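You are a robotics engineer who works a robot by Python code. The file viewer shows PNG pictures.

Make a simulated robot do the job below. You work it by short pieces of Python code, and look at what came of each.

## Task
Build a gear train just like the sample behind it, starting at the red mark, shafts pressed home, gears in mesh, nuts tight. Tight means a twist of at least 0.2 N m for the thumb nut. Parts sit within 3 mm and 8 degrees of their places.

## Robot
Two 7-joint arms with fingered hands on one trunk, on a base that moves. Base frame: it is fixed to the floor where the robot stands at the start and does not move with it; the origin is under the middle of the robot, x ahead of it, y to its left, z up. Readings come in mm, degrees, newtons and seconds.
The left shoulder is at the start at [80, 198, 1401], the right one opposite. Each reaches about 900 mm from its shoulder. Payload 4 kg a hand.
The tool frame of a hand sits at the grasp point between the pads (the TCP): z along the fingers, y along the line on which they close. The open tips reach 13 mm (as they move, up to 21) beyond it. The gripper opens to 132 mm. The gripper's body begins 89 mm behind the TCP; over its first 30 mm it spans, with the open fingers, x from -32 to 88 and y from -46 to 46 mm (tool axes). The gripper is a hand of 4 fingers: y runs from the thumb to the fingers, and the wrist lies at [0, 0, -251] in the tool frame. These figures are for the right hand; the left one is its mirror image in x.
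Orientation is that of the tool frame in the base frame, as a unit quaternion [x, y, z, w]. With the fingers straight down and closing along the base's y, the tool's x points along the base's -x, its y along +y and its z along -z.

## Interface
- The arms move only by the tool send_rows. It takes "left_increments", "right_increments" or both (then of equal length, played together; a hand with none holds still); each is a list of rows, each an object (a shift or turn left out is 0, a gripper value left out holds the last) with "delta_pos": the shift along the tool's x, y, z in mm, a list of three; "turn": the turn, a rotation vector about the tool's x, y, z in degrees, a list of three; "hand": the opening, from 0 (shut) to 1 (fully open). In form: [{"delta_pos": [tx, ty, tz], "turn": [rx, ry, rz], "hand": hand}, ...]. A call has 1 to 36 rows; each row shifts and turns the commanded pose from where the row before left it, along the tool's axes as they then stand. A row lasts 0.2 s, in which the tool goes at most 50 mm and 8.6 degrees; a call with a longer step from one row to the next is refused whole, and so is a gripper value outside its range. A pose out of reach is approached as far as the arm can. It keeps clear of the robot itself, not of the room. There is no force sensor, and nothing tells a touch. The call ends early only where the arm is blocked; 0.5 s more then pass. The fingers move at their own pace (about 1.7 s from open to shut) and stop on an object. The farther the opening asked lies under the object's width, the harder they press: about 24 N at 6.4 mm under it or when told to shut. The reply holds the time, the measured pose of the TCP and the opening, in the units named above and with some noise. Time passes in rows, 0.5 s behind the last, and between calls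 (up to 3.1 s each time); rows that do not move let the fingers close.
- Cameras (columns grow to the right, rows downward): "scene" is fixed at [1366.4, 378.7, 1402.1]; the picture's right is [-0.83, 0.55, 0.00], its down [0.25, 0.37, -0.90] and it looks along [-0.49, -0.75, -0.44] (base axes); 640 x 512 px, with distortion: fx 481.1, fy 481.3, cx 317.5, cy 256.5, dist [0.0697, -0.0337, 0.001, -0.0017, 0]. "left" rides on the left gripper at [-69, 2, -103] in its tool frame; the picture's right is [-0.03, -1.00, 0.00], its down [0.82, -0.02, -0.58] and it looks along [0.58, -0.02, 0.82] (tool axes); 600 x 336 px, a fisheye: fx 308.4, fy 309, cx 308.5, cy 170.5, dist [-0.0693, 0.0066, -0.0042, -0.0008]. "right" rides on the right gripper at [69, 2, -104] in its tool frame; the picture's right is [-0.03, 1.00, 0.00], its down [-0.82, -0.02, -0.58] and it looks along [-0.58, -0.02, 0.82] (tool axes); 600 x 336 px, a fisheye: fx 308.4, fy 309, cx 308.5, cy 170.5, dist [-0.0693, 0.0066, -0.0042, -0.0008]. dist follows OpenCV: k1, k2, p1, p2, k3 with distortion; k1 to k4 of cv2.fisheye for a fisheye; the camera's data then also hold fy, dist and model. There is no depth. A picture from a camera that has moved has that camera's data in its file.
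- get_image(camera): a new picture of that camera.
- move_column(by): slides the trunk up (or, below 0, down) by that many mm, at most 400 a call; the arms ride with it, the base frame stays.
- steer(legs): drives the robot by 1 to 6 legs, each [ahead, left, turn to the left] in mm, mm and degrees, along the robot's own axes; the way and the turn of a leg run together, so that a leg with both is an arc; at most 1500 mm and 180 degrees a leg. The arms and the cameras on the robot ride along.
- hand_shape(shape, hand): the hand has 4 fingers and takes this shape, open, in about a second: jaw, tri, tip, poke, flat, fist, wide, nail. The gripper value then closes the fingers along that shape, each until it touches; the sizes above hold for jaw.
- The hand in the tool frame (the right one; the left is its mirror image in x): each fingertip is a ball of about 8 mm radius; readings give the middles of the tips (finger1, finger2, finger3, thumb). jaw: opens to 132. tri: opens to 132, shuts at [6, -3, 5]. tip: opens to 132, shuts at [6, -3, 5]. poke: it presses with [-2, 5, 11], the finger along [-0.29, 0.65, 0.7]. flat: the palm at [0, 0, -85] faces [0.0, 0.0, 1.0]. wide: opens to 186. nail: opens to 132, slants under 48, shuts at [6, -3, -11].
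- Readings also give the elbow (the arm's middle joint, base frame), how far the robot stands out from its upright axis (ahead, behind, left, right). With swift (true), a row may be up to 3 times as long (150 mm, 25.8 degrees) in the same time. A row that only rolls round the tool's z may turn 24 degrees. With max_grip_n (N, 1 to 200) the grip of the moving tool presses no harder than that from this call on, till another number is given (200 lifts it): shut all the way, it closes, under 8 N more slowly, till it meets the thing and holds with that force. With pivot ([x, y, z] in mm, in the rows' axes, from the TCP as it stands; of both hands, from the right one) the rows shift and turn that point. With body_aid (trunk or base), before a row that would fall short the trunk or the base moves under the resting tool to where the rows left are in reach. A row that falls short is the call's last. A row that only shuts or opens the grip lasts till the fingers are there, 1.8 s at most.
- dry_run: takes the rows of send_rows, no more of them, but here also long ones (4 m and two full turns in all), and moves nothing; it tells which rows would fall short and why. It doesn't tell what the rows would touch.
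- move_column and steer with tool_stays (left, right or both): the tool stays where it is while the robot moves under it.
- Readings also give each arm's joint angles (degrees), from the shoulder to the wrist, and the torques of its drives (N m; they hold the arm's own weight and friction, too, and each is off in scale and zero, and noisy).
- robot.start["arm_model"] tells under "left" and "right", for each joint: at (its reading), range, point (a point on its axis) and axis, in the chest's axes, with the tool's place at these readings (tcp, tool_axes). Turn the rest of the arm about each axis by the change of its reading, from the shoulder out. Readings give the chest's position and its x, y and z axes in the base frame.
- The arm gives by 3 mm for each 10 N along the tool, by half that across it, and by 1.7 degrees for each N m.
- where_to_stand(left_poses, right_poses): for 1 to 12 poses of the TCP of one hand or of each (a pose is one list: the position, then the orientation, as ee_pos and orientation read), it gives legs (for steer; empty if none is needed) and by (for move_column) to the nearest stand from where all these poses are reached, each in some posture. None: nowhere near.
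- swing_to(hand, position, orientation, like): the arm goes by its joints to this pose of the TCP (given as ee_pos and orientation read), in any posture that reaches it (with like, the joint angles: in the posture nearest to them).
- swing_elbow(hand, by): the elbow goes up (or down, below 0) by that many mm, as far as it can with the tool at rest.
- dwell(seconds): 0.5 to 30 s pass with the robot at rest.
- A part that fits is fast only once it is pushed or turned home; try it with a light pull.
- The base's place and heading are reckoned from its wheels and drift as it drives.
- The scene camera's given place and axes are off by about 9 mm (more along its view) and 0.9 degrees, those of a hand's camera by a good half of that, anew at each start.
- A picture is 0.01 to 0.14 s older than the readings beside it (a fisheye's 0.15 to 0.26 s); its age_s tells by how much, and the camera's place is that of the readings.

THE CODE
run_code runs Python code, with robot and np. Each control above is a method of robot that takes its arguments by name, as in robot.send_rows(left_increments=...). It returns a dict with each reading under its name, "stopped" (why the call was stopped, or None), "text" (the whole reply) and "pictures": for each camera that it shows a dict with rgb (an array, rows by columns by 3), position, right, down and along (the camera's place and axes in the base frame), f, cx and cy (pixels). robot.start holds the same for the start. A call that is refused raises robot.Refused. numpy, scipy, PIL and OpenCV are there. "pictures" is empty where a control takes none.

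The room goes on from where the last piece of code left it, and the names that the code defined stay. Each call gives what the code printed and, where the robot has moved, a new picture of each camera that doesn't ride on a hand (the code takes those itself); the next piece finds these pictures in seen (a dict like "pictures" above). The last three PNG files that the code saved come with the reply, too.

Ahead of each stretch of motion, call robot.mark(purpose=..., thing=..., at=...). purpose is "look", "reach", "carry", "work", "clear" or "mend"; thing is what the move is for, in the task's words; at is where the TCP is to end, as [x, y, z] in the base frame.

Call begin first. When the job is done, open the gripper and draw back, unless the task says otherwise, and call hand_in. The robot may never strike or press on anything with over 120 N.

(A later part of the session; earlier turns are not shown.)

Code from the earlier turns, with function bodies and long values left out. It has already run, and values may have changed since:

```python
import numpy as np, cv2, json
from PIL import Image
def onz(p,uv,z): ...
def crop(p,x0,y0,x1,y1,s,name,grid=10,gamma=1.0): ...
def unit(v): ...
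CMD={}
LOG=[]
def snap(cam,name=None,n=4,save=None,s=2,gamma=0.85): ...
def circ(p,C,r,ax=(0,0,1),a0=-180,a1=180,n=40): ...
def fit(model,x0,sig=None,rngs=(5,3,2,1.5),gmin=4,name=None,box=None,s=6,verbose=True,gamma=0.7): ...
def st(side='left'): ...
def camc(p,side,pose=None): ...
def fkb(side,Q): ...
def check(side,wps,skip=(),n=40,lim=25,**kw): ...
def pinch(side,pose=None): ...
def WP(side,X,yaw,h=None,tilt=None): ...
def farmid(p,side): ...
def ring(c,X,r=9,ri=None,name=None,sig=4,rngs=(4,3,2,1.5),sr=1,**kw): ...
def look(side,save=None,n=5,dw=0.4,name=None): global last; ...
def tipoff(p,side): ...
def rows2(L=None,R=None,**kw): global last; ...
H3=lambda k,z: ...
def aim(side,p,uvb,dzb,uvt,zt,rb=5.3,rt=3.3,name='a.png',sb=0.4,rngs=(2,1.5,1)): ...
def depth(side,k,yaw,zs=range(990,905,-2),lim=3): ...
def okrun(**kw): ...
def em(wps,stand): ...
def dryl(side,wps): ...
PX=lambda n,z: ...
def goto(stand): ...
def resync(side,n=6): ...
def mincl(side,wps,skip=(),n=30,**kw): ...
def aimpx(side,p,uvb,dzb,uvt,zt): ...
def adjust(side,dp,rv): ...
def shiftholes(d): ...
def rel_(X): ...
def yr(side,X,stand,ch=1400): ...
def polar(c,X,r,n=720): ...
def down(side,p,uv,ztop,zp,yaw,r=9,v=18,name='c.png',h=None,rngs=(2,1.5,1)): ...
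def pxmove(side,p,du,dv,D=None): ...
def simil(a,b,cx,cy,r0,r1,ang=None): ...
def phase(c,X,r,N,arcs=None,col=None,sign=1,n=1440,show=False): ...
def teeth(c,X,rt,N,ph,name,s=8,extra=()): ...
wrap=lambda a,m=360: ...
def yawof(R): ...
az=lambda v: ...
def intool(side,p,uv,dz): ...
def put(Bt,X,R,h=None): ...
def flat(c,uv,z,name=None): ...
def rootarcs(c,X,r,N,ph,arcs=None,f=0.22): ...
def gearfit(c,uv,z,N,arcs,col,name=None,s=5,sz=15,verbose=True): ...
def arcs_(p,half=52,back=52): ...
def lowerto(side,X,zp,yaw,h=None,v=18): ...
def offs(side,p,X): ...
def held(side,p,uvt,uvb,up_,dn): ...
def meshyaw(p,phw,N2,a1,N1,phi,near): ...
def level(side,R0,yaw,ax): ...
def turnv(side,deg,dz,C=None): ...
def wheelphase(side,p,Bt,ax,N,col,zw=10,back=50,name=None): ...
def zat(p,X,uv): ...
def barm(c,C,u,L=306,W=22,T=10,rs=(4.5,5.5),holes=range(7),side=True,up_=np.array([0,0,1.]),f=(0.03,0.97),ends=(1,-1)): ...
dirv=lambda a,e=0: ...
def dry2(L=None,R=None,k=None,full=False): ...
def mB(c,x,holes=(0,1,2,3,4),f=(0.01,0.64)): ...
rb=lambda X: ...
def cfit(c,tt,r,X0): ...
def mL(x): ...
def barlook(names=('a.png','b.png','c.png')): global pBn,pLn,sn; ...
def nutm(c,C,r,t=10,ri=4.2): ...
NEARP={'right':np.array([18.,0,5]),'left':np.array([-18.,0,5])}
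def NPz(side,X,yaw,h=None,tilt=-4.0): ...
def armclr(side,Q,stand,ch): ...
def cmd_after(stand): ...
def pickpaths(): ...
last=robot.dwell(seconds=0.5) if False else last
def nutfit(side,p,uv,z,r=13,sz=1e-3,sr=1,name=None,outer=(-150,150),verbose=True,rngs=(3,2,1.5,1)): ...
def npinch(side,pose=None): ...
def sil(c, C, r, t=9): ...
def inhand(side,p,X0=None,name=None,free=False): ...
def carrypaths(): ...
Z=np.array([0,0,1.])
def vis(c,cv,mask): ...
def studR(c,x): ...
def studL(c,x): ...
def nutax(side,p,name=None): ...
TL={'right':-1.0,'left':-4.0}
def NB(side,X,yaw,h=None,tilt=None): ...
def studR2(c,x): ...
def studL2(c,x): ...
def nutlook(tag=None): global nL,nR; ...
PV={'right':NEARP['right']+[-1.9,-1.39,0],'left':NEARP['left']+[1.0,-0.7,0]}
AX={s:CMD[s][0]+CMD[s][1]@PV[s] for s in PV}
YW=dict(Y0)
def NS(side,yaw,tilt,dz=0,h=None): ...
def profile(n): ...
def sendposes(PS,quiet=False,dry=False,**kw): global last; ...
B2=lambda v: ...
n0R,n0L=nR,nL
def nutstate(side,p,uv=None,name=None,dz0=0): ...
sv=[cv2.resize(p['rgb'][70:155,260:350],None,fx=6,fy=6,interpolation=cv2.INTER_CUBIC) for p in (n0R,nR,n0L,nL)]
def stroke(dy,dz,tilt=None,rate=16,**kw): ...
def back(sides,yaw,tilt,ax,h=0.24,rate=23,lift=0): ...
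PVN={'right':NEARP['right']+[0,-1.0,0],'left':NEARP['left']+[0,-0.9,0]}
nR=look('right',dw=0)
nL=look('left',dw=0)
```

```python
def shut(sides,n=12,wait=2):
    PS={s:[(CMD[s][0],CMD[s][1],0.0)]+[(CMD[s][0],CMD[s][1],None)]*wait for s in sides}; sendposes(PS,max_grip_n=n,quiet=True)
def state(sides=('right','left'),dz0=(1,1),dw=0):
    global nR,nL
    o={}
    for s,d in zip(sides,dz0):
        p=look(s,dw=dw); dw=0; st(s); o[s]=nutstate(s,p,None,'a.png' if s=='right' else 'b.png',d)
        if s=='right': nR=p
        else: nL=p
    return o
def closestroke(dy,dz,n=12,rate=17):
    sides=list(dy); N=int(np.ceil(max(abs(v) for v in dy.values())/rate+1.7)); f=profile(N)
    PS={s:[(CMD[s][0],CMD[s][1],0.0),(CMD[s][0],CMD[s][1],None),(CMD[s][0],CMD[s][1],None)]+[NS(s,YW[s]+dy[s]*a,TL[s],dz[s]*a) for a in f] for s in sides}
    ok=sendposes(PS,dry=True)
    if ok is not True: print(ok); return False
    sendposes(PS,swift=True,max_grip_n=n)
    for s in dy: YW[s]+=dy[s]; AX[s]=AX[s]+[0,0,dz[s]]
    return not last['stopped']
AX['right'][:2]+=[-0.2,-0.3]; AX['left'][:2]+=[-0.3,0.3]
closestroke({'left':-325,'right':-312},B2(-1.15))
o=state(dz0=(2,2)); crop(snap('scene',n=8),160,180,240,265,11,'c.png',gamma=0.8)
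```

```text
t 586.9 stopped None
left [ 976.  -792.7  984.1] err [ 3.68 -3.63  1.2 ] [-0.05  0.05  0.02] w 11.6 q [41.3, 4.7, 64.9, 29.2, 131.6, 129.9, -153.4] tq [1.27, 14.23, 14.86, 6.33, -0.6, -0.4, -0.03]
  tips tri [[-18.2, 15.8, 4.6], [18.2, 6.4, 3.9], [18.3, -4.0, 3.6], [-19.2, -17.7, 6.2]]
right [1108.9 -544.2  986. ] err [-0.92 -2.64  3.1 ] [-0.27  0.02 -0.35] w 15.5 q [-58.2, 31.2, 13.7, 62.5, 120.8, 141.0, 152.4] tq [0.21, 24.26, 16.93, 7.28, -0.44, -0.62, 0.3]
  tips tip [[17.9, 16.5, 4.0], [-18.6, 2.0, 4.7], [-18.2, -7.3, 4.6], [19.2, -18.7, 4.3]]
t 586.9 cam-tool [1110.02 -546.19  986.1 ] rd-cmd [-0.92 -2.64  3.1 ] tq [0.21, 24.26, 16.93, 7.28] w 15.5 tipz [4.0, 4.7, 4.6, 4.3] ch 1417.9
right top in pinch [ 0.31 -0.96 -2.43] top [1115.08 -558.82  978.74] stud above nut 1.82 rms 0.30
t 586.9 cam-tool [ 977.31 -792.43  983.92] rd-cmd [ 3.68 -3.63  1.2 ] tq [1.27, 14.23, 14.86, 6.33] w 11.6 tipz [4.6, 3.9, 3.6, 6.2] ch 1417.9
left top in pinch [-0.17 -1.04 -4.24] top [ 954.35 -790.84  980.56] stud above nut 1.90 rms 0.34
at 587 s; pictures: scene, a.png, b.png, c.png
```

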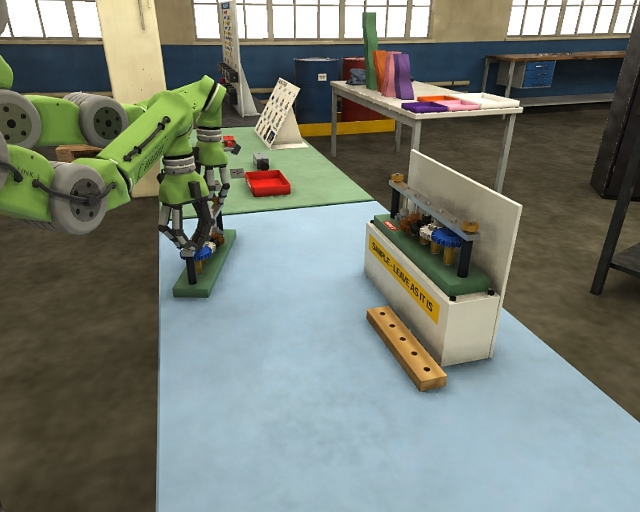

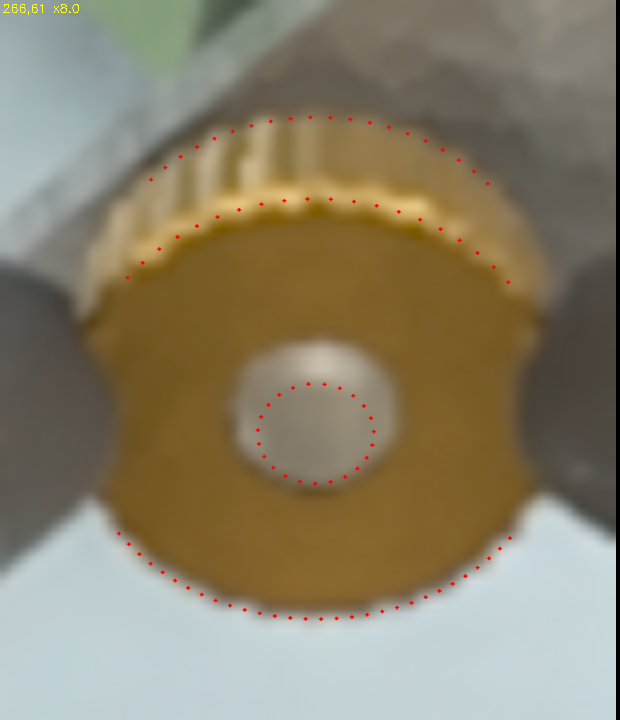

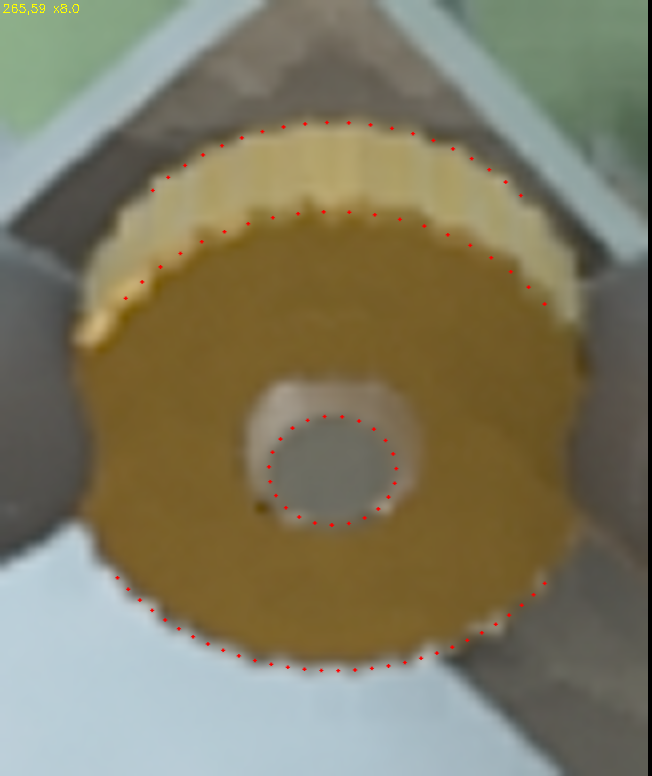

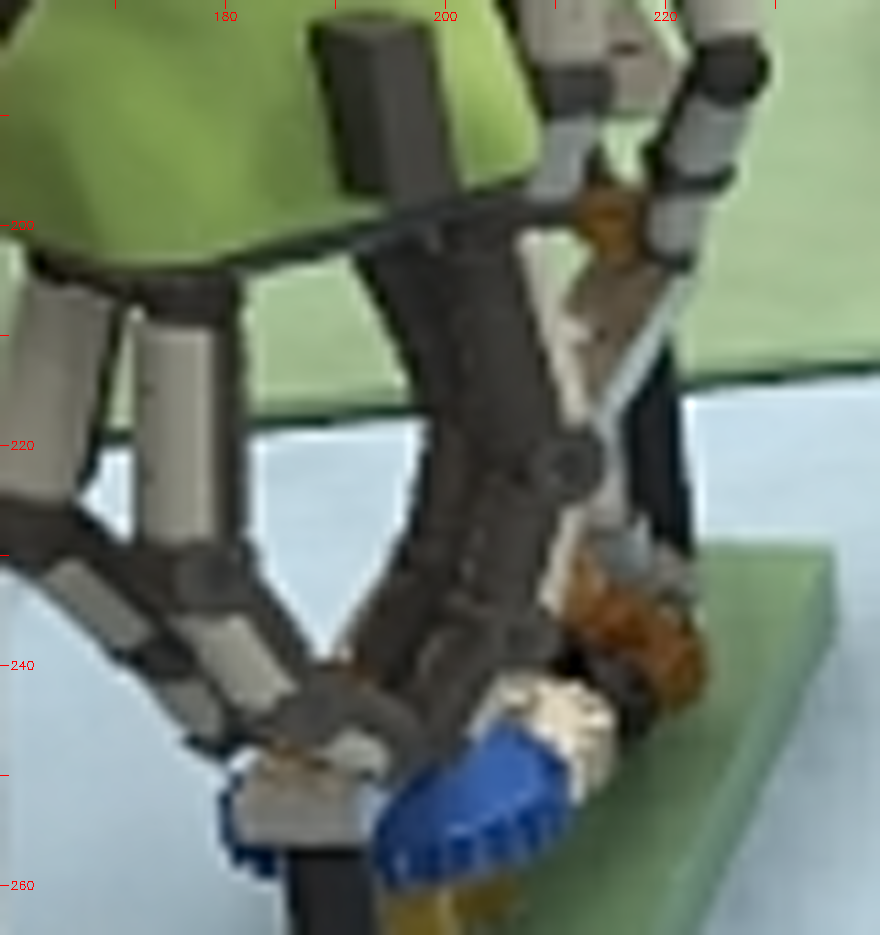

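```python
AXY={'right':[1115.0,-558.5],'left':[954.7,-790.8]}
back(['left','right'],{'left':350,'right':72},B2(-6),{'right':[*AXY['right'],976.0],'left':[*AXY['left'],976.4]},h=0.27)
o=state(dz0=(1.85,1.85))
ok=all(np.abs((CMD[s][1].T@(o[s][:3]-npinch(s)))[:2]-(PVN[s]-NEARP[s])[:2]).max()<1.8 for s in o); print(ok)
if ok:
    closestroke({'left':-325,'right':-315},B2(-1.1))
    o=state(dz0=(3,3)); crop(snap('scene',n=8),160,180,240,265,11,'c.png',gamma=0.8)
```

```text
t 591.6 stopped None
left [ 973.  -803.1  985.8] err [ 3.08 -3.86  2.55] [ 0.01 -0.23  0.62] w 36.9 q [40.5, 22.0, 17.8, 71.9, 108.6, 155.1, 151.7] tq [0.31, 14.49, 12.81, 5.54, -0.05, -0.17, -0.09]
  tips tri [[-18.4, 25.2, 5.0], [18.5, 26.2, 4.8], [18.5, -26.2, 5.2], [-18.7, -26.5, 5.2]]
right [1123.2 -546.   986.6] err [-0.71 -2.46  3.75] [-0.11 -0.16 -0.04] w 36.8 q [-58.0, 21.5, 49.7, 24.5, 133.7, 126.8, -149.1] tq [-0.93, 22.82, 17.46, 6.75, -0.07, 0.01, 0.28]
  tips tip [[19.1, 26.3, 5.2], [-17.6, 25.9, 4.9], [-18.0, -25.9, 4.6], [19.1, -26.3, 4.9]]
t 591.6 cam-tool [1122.26 -548.21  987.62] rd-cmd [-0.71 -2.46  3.75] tq [-0.93, 22.82, 17.46, 6.75] w 36.8 tipz [5.2, 4.9, 4.6, 4.9] ch 1418.3
right top in pinch [-0.6  -1.1  -3.25] top [1115.23 -558.34  979.29] stud above nut 1.82 rms 0.31
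t 591.6 cam-tool [ 975.15 -802.99  984.18] rd-cmd [ 3.08 -3.86  2.55] tq [0.31, 14.49, 12.81, 5.54] w 36.9 tipz [5.0, 4.8, 5.2, 5.2] ch 1418.3
left top in pinch [ 0.79 -1.32 -3.42] top [ 955.27 -790.61  979.88] stud above nut 1.95 rms 0.27
True
t 597.7 stopped None
left [ 975.5 -792.   982.5] err [ 3.49 -3.01  0.35] [-0.22 -0.34  0.13] w 12.9 q [40.8, 6.5, 63.3, 28.1, 130.6, 130.6, -153.4] tq [-1.33, 12.67, 14.51, 5.84, 0.74, 0.47, -0.08]
  tips tri [[-18.0, 16.9, 6.2], [17.7, 4.0, 3.4], [17.9, -6.0, 4.4], [-19.1, -18.7, 5.0]]
right [1109.2 -546.2  985.3] err [-1.52 -4.57  3.55] [ 0.02  0.1  -0.36] w 16.7 q [-58.7, 32.8, 10.8, 63.4, 119.5, 141.6, 155.3] tq [-0.07, 22.33, 16.14, 7.05, -0.48, -0.41, 0.28]
  tips tip [[18.0, 15.8, 3.5], [-18.8, 4.9, 5.1], [-17.3, -6.9, 4.8], [19.3, -19.2, 4.7]]
t 597.7 cam-tool [1111.34 -547.28  983.86] rd-cmd [-1.52 -4.57  3.55] tq [-0.07, 22.33, 16.14, 7.05] w 16.7 tipz [3.5, 5.1, 4.8, 4.7] ch 1418.9
right top in pinch [-1.97 -1.47 -3.1 ] top [1115.15 -556.8   978.18] stud above nut 2.67 rms 0.27
t 597.7 cam-tool [ 975.58 -792.68  982.45] rd-cmd [ 3.49 -3.01  0.35] tq [-1.33, 12.67, 14.51, 5.84] w 12.9 tipz [6.2, 3.4, 4.4, 5.0] ch 1418.9
left top in pinch [ 0.77 -0.7  -4.52] top [ 955.02 -790.95  979.87] stud above nut 3.02 rms 0.33
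at 598 s; pictures: scene, a.png, b.png, c.png
```

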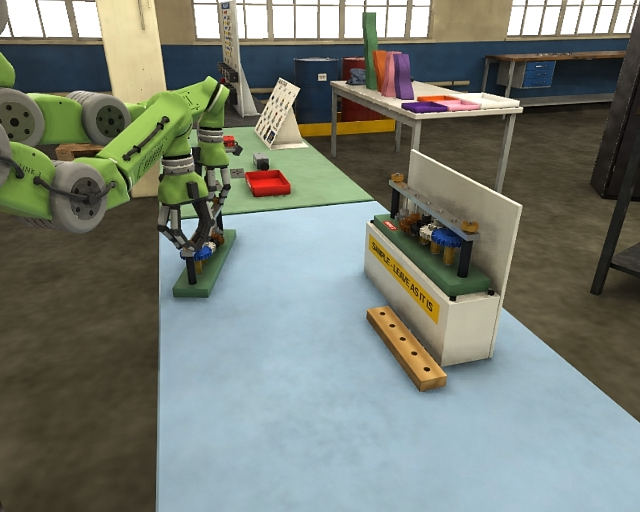

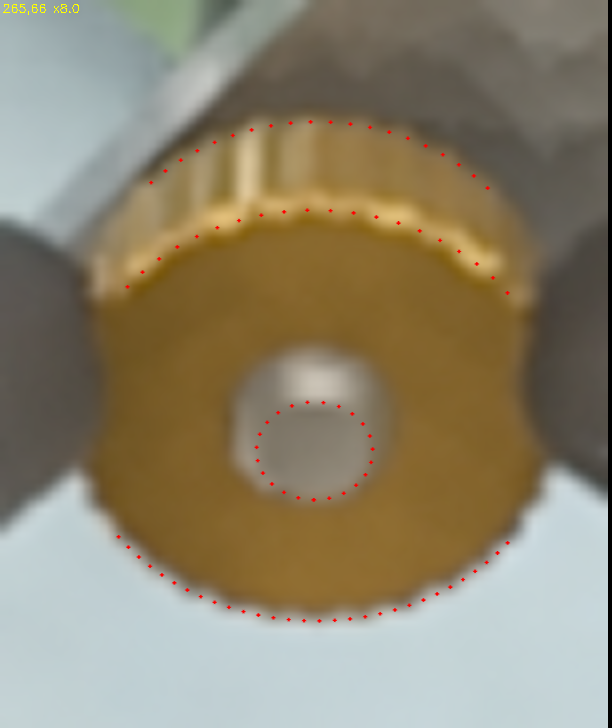

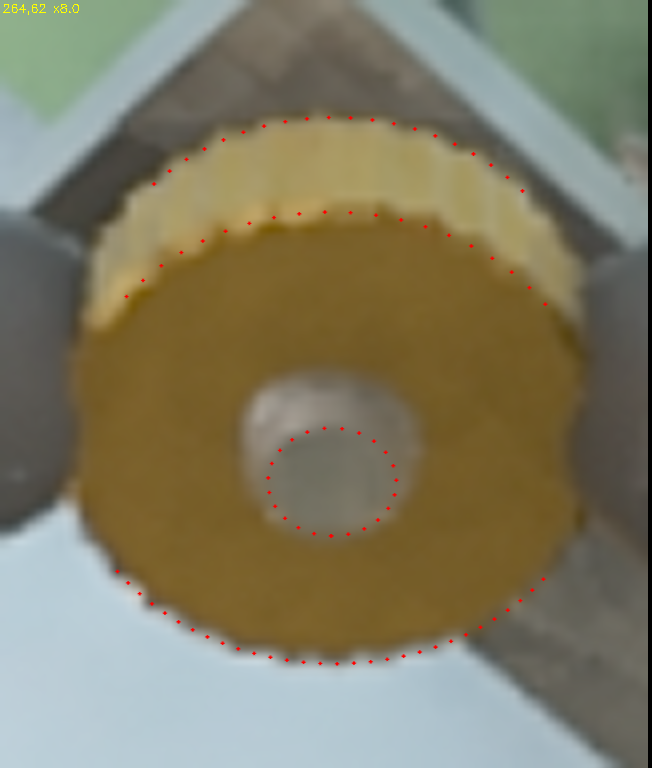

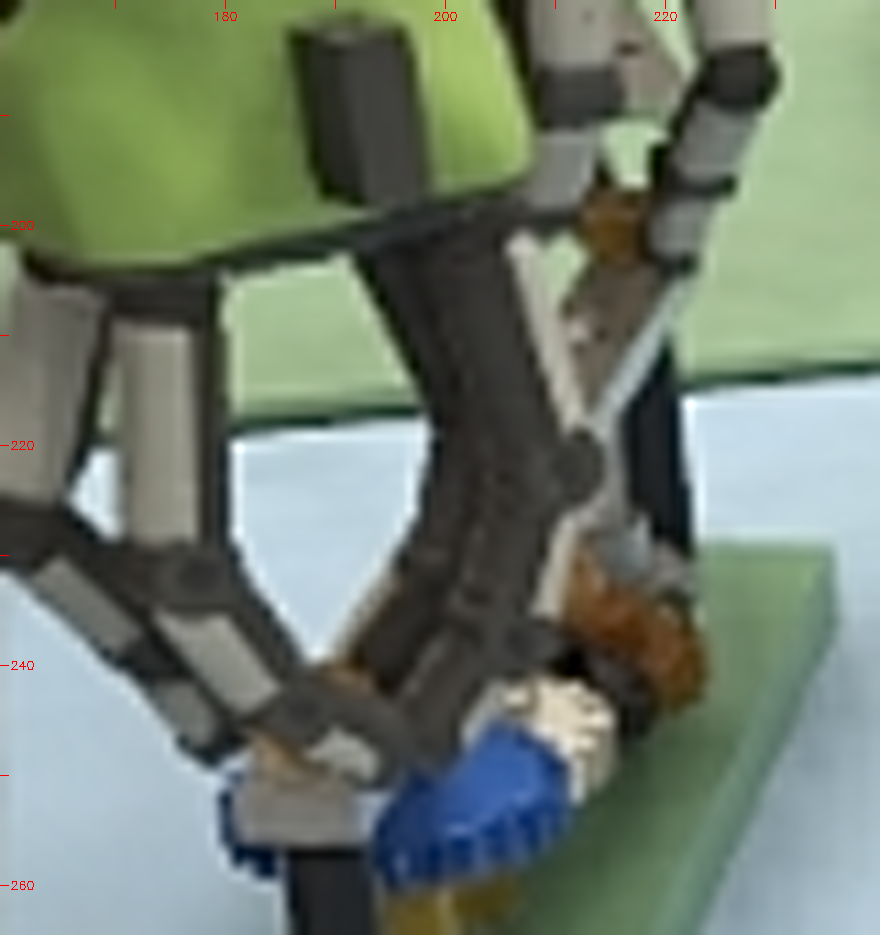

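```python
back(['left','right'],{'left':350,'right':72},B2(-6),{'right':[*AXY['right'],975.0],'left':[*AXY['left'],975.5]},h=0.27)
o=state(dz0=(2.9,2.9))
ok=all(np.abs((CMD[s][1].T@(o[s][:3]-npinch(s)))[:2]-(PVN[s]-NEARP[s])[:2]).max()<1.8 for s in o); print(ok)
if ok:
    closestroke({'left':-160,'right':-155},B2(-0.55))
    o=state(dz0=(3.4,3.4)); crop(snap('scene',n=10),170,190,230,265,13,'c.png',gamma=0.8)
```

```text
t 602.4 stopped None
left [ 973.3 -802.9  982.1] err [ 3.38 -3.66 -0.25] [-0.13 -0.32  0.72] w 36.2 q [40.4, 22.3, 16.7, 72.4, 108.9, 154.7, 152.4] tq [-0.06, 14.25, 13.15, 5.28, -0.18, -0.04, -0.06]
  tips tri [[-18.0, 25.6, 5.3], [17.6, 25.6, 6.0], [18.2, -25.5, 4.1], [-19.3, -26.7, 4.7]]
right [1121.8 -546.7  985.4] err [-2.11 -3.16  3.55] [ 0.04 -0.21  0.06] w 36.0 q [-58.0, 21.7, 49.3, 24.6, 133.8, 126.6, -149.1] tq [-0.51, 23.35, 17.89, 7.19, -0.01, 0.0, 0.24]
  tips tip [[18.0, 25.7, 4.4], [-18.3, 26.0, 5.2], [-18.0, -25.7, 4.7], [19.4, -25.7, 4.5]]
t 602.4 cam-tool [1122.7  -548.04  985.39] rd-cmd [-2.11 -3.16  3.55] tq [-0.51, 23.35, 17.89, 7.19] w 36.0 tipz [4.4, 5.2, 4.7, 4.5] ch 1418.4
right top in pinch [-0.68 -1.34 -3.21] top [1115.48 -558.4   978.26] stud above nut 2.94 rms 0.29
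t 602.4 cam-tool [ 972.96 -803.66  981.8 ] rd-cmd [ 3.38 -3.66 -0.25] tq [-0.06, 14.25, 13.15, 5.28] w 36.2 tipz [5.3, 6.0, 4.1, 4.7] ch 1418.4
left top in pinch [ 0.73 -0.62 -4.69] top [ 954.79 -791.16  980.24] stud above nut 2.88 rms 0.27
True
t 606.4 stopped None
left [ 941.4 -790.2  981.1] err [ 3.89 -2.13 -0.7 ] [-0.21 -0.13 -0.01] w 13.4 q [41.5, 13.0, 30.9, 66.7, 133.9, 133.2, 10.2] tq [-1.26, 14.55, 13.59, 6.26, 0.74, 0.28, -0.05]
  tips tri [[-18.2, 15.1, 4.5], [18.8, 5.3, 4.3], [18.2, -5.6, 4.2], [-19.7, -19.4, 4.8]]
right [1111.7 -578.4  985.4] err [-1.55 -2.58  4.1 ] [-0.27 -0.06 -0.27] w 13.9 q [-57.3, 23.2, 27.3, 55.6, 139.4, 126.3, 7.0] tq [-1.67, 24.98, 19.61, 8.88, 0.34, -0.48, 0.29]
  tips tip [[18.4, 17.1, 4.7], [-18.3, 6.3, 4.0], [-17.3, -4.7, 4.5], [18.0, -18.4, 5.2]]
t 606.4 cam-tool [1111.46 -578.23  984.69] rd-cmd [-1.55 -2.58  4.1 ] tq [-1.67, 24.98, 19.61, 8.88] w 13.9 tipz [4.7, 4.0, 4.5, 5.2] ch 1418.4
right top in pinch [-0.27 -0.84 -2.57] top [1115.16 -558.53  977.03] stud above nut 3.26 rms 0.30
t 606.4 cam-tool [ 942.65 -791.23  981.04] rd-cmd [ 3.89 -2.13 -0.7 ] tq [-1.26, 14.55, 13.59, 6.26] w 13.4 tipz [4.5, 4.3, 4.2, 4.8] ch 1418.4
left top in pinch [ 0.62 -1.59 -4.18] top [ 954.45 -791.46  979.17] stud above nut 3.42 rms 0.29
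at 606 s; pictures: scene, a.png, b.png, c.png
```

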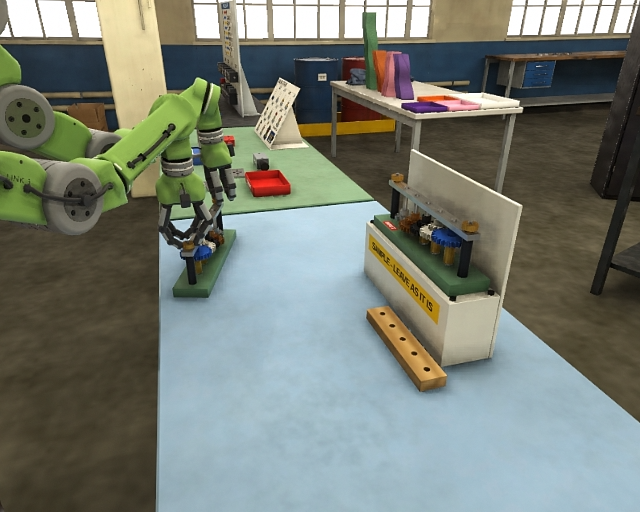

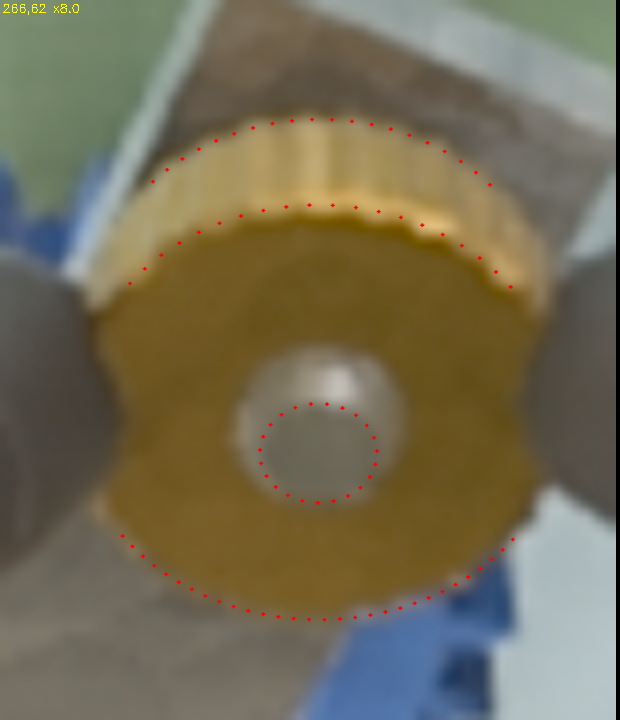

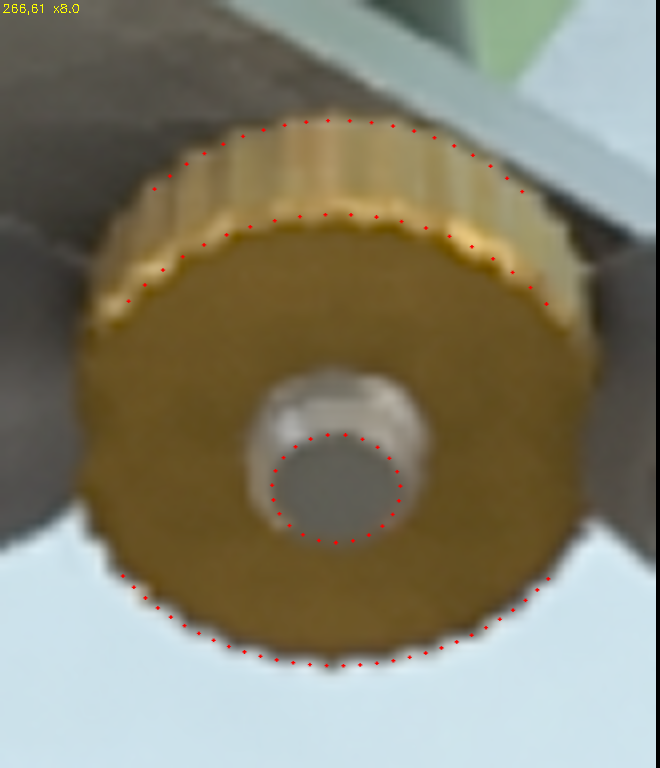

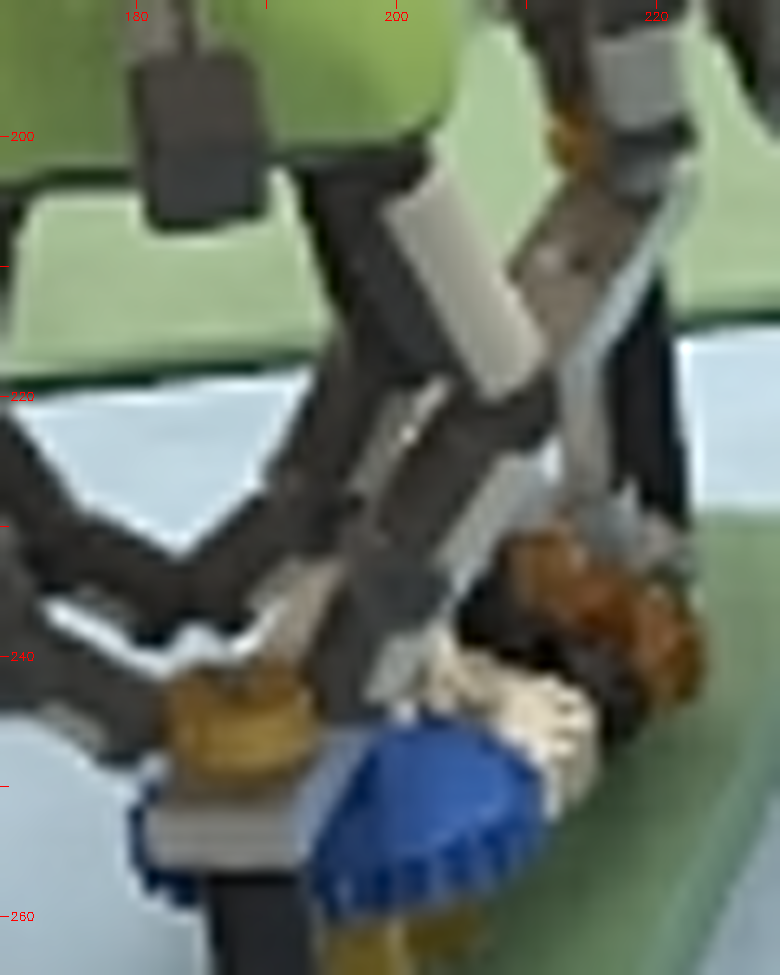

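```python
stroke({'left':-165,'right':-158},{'left':-0.7,'right':-0.55},rate=17)
o=state(dz0=(3.9,3.9)); crop(nR,180,0,430,200,4,'c.png',gamma=.7)
```

```text
t 610.0 stopped None
left [ 977.7 -791.5  980.4] err [ 5.69 -2.51 -0.7 ] [-0.01 -0.67  0.94] w 12.8 q [40.8, 6.7, 62.9, 27.9, 130.6, 130.7, -152.8] tq [-2.57, 15.1, 15.3, 6.9, 1.29, -0.53, -0.34]
  tips tri [[-18.2, 17.9, 5.7], [18.8, 5.3, 4.3], [18.2, -5.6, 4.2], [-19.5, -16.6, 4.9]]
right [1108.7 -545.3  985.8] err [-1.44 -3.51  5.05] [ 0.2   0.   -0.17] w 14.2 q [-58.7, 33.4, 10.5, 62.7, 119.6, 141.2, 153.2] tq [-0.78, 25.51, 18.42, 7.97, -0.15, -0.16, 0.23]
  tips tip [[18.4, 17.1, 4.7], [-17.9, 6.3, 5.1], [-18.1, -4.9, 4.6], [19.2, -19.6, 5.3]]
t 610.0 cam-tool [1109.52 -546.98  985.51] rd-cmd [-1.44 -3.51  5.05] tq [-0.78, 25.51, 18.42, 7.97] w 14.2 tipz [4.7, 5.1, 4.6, 5.3] ch 1419.2
right top in pinch [-0.46 -1.27 -1.5 ] top [1115.19 -558.15  975.44] stud above nut 4.00 rms 0.30
t 610.0 cam-tool [ 978.59 -791.59  981.06] rd-cmd [ 5.69 -2.51 -0.7 ] tq [-2.57, 15.1, 15.3, 6.9] w 12.8 tipz [5.7, 4.3, 4.2, 4.9] ch 1419.2
left top in pinch [-1.87  0.01 -4.96] top [ 952.5  -792.07  978.99] stud above nut 4.23 rms 0.34
at 610 s; pictures: scene, a.png, b.png, c.png
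```

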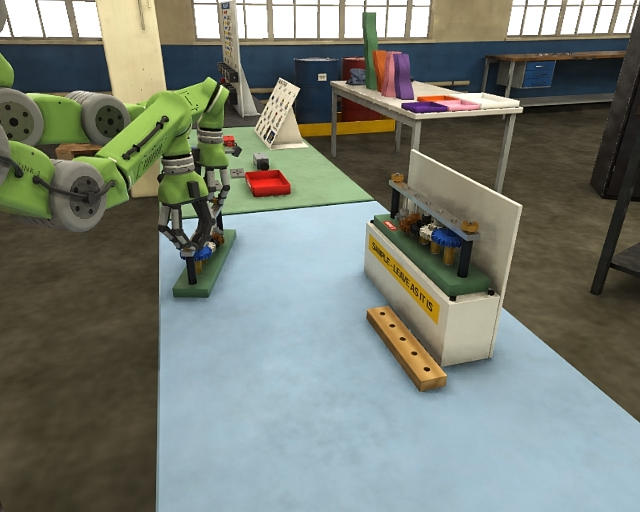

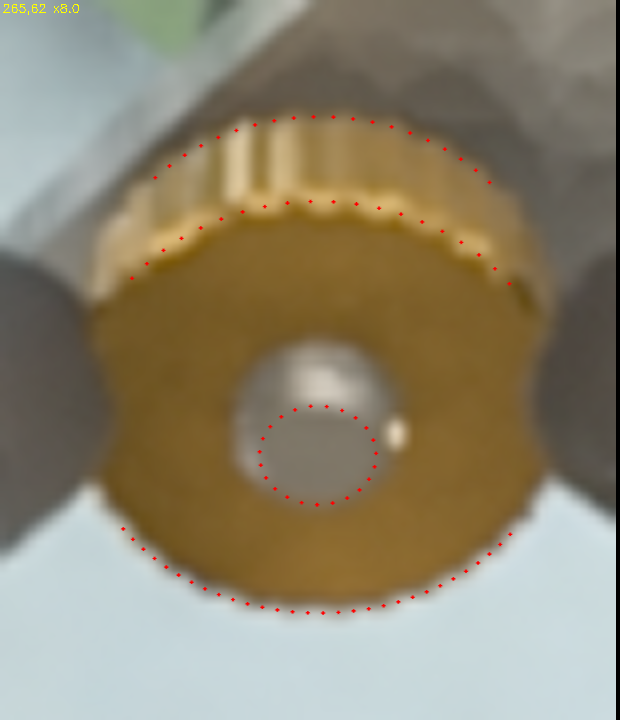

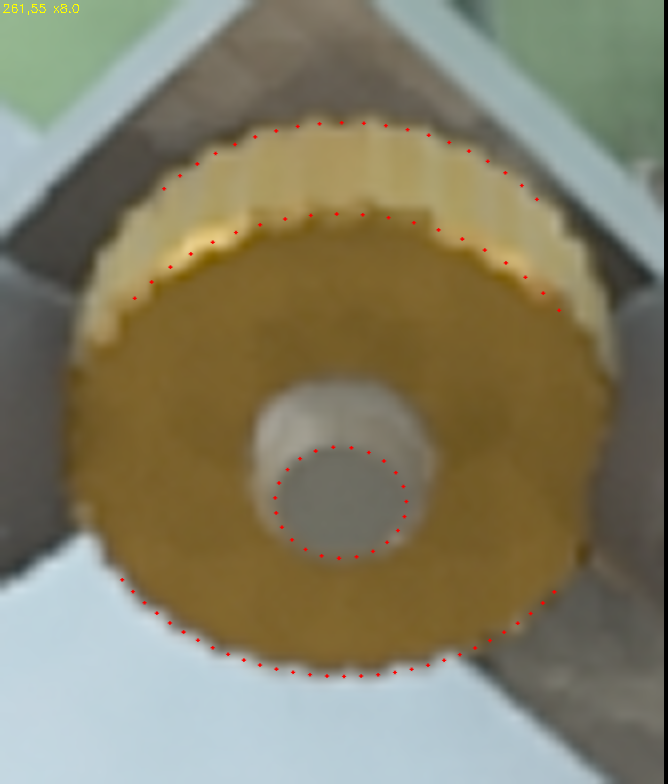

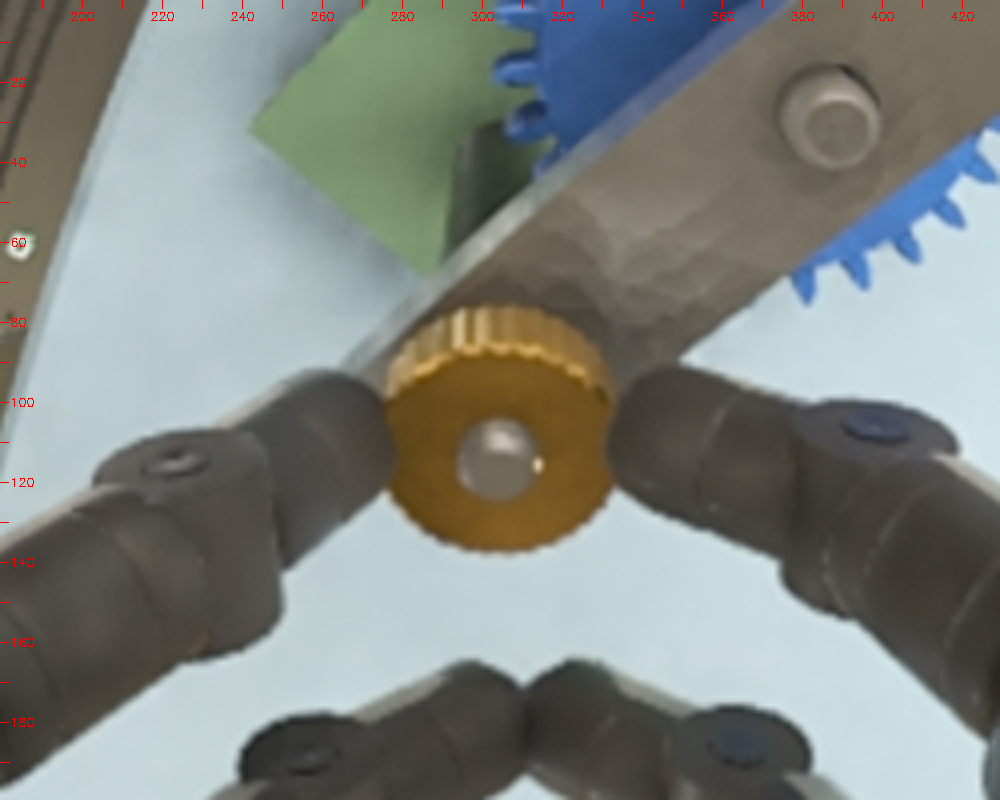

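```python
back(['left','right'],{'left':255,'right':72},B2(-6),{'right':[1115.3,-558.4,973.9],'left':[954.8,-791.2,975.3]},h=0.27,lift=2.5)
o=state(dz0=(4,4.1),dw=0.5); crop(nL,130,0,480,200,3.5,'c.png',gamma=.7)
for s in o: print(s,robot.get_image(camera=s).keys() if False else '',last[s+'_joint torques'])
```

```text
t 615.2 stopped None
left [ 948.6 -808.5  981.9] err [ 3.54 -2.88 -0.25] [ 0.07 -0.15  0.36] w 34.9 q [40.5, 15.1, 27.2, 68.8, 126.2, 134.7, 73.4] tq [0.38, 13.63, 13.05, 5.91, -0.12, -0.12, -0.09]
  tips tri [[-17.8, 26.1, 5.7], [18.6, 26.2, 5.9], [18.1, -25.6, 5.0], [-17.1, -25.6, 5.2]]
right [1121.6 -546.6  985.1] err [-2.61 -3.16  4.35] [ 0.09 -0.04 -0.19] w 37.7 q [-58.1, 22.1, 46.1, 28.9, 132.1, 129.0, -150.3] tq [-0.83, 22.57, 17.96, 7.38, -0.07, -0.02, 0.21]
  tips tip [[17.4, 25.6, 5.0], [-17.2, 26.5, 5.1], [-17.6, -24.7, 5.0], [19.0, -26.4, 5.6]]
t 615.7 cam-tool [1123.54 -547.36  985.09] rd-cmd [-2.31 -2.96  4.35] tq [-0.72, 23.12, 17.71, 7.03] w 37.7 tipz [5.0, 5.1, 5.0, 5.6] ch 1419.2
right top in pinch [ 0.22 -1.29 -1.65] top [1115.32 -558.89  975.52] stud above nut 3.98 rms 0.32
t 615.7 cam-tool [ 948.64 -808.52  980.12] rd-cmd [ 3.54 -2.88 -0.25] tq [0.28, 13.7, 13.42, 6.11] w 34.9 tipz [5.7, 5.9, 5.0, 5.2] ch 1419.2
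left top in pinch [ 0.62 -1.5  -3.99] top [ 955.21 -791.68  979.33] stud above nut 4.21 rms 0.31
right  [-0.72, 23.12, 17.71, 7.03, -0.02, -0.11, 0.25]
left  [0.28, 13.7, 13.42, 6.11, -0.09, -0.13, -0.01]
at 616 s; pictures: scene, a.png, b.png, c.png
```

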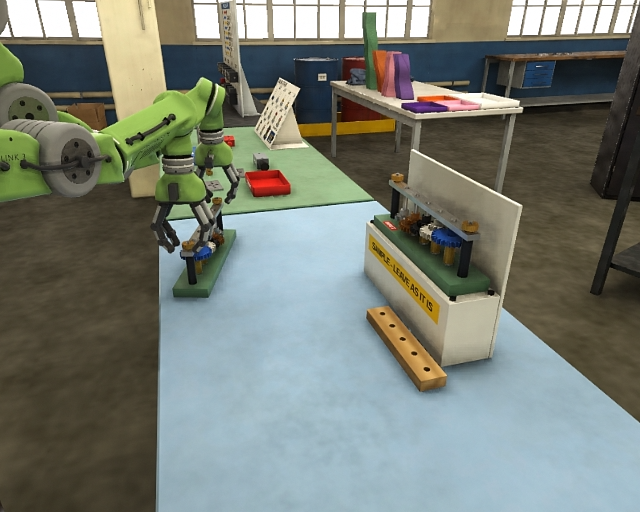

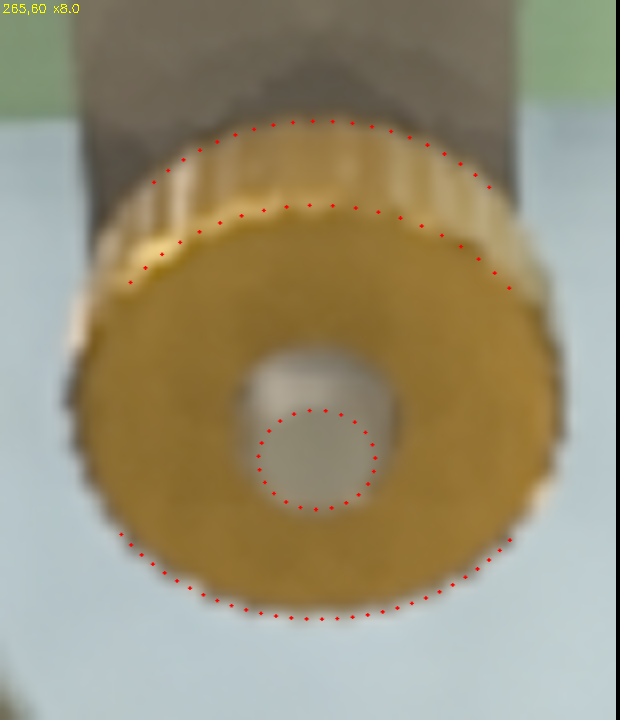

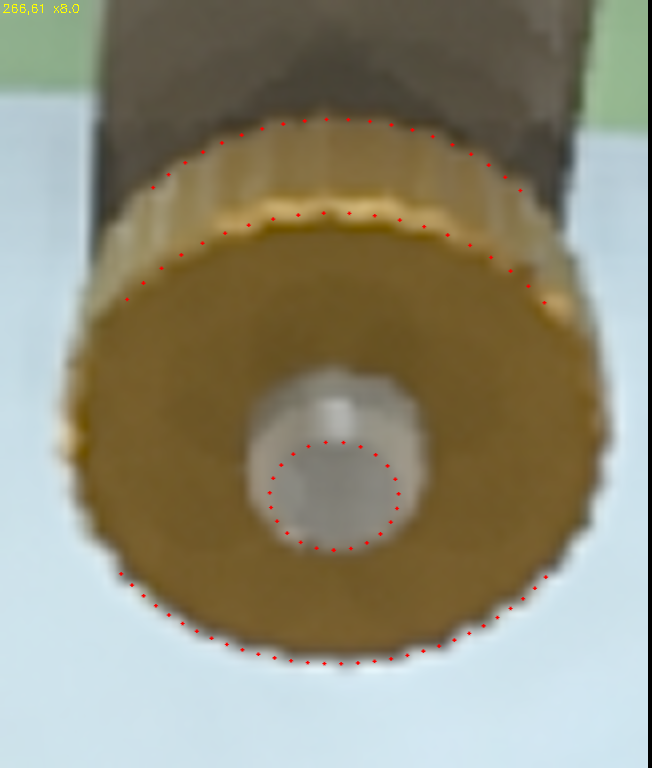

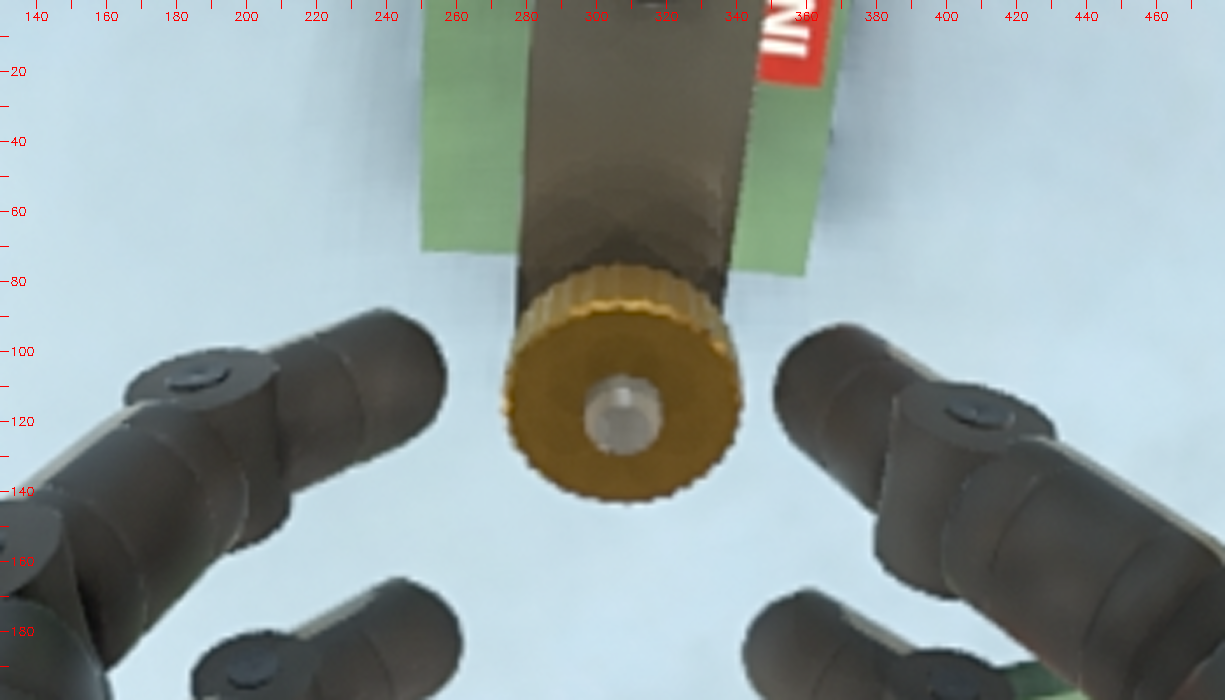

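```python
T0={'right':np.array([-0.04,-0.07,0.24]),'left':np.array([-0.1,-0.11,-0.05])}
def twist(side,rs=None):
    rs=rs or [last]; tq=np.mean([r[side+'_joint torques'][4:] for r in rs],0)-T0[side]
    p,m,A,Pt=fkb(side,np.array([rs[-1][side+'_joint angles']],float)); M=np.linalg.solve(A[0][4:],tq); r=p[0]+m[0]@NEARP[side]-Pt[0][5]; u=unit(r)
    return 'twist %.2f N m (cw), side force %.1f N, dJ %s'%(M@u,np.linalg.norm(M-(M@u)*u)/0.256,tq.round(2))
for s in ('left','right'): print(s,twist(s,[r for r in LOG if abs(r['t']-610.0)<0.06]))
AX['right']=AX['right']+[0,-0.3,-1.4]; AX['left']=AX['left']+[0.2,-0.3,0.7]
dy=-40; f=profile(7)
PS={s:[NS(s,YW[s],TL[s],0,0.2),NS(s,YW[s],TL[s],0,0.0),NS(s,YW[s],TL[s]),NS(s,YW[s],TL[s]),NS(s,YW[s],TL[s])]+[NS(s,YW[s]+dy*a,TL[s],-0.1*a) for a in f] for s in AX}
assert sendposes(PS,dry=True) is True
sendposes(PS,max_grip_n=22)
for s in AX: YW[s]+=dy; AX[s]=AX[s]+[0,0,-0.1]
r1_=last; o=state(dz0=(4.1,4.2),dw=0.5)
for s in ('left','right'): print(s,twist(s,[r1_]),'|',twist(s))
crop(nR,180,0,430,200,4,'c.png',gamma=.7)
```

```text
left twist 0.23 N m (cw), side force 9.3 N, dJ [ 1.39 -0.42 -0.29]
right twist -0.01 N m (cw), side force 0.5 N, dJ [-0.11 -0.09 -0.01]
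t 619.3 stopped None
right [1129.8 -555.3  983.3] err [-1.94 -2.33  4.05] [-0.02 -0.02 -0.05] w 14.0 q [-57.4, 22.6, 40.3, 36.7, 134.1, 132.5, -112.6] tq [-0.99, 21.99, 17.88, 7.14, 0.02, 0.07, 0.24]
  tips tip [[18.2, 16.3, 5.0], [-18.3, 4.8, 4.9], [-17.9, -5.1, 3.7], [18.9, -17.9, 4.2]]
left [ 943.2 -798.2  981.1] err [ 4.93 -1.91 -1.65] [0.07 0.05 0.08] w 13.6 q [41.2, 12.5, 31.3, 67.0, 132.2, 131.9, 35.9] tq [0.21, 13.65, 13.55, 6.62, 0.35, 0.33, -0.06]
  tips tri [[-18.1, 16.1, 4.8], [18.6, 3.5, 4.5], [18.2, -6.3, 4.4], [-17.4, -17.6, 5.2]]
t 619.8 cam-tool [1129.48 -557.13  983.9 ] rd-cmd [-1.94 -2.33  4.05] tq [-0.91, 22.28, 17.71, 6.98] w 14.0 tipz [5.0, 4.9, 3.7, 4.2] ch 1420.5
right top in pinch [-0.32 -0.88 -3.78] top [1115.19 -558.6   976.19] stud above nut 4.01 rms 0.33
t 619.8 cam-tool [ 943.33 -799.65  980.24] rd-cmd [ 5.03 -1.91 -1.65] tq [-0.22, 13.38, 13.7, 6.43] w 13.6 tipz [4.8, 4.5, 4.4, 5.2] ch 1420.5
left top in pinch [ 1.08 -0.92 -4.09] top [ 954.39 -791.73  980.08] stud above nut 4.22 rms 0.28
left twist 0.04 N m (cw), side force 2.1 N, dJ [ 0.45  0.44 -0.01] | twist -0.02 N m (cw), side force 1.5 N, dJ [0.21 0.34 0.04]
right twist -0.00 N m (cw), side force 0.7 N, dJ [0.06 0.14 0.  ] | twist -0.00 N m (cw), side force 1.4 N, dJ [0.12 0.27 0.  ]
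at 620 s; pictures: scene, a.png, b.png, c.png
```

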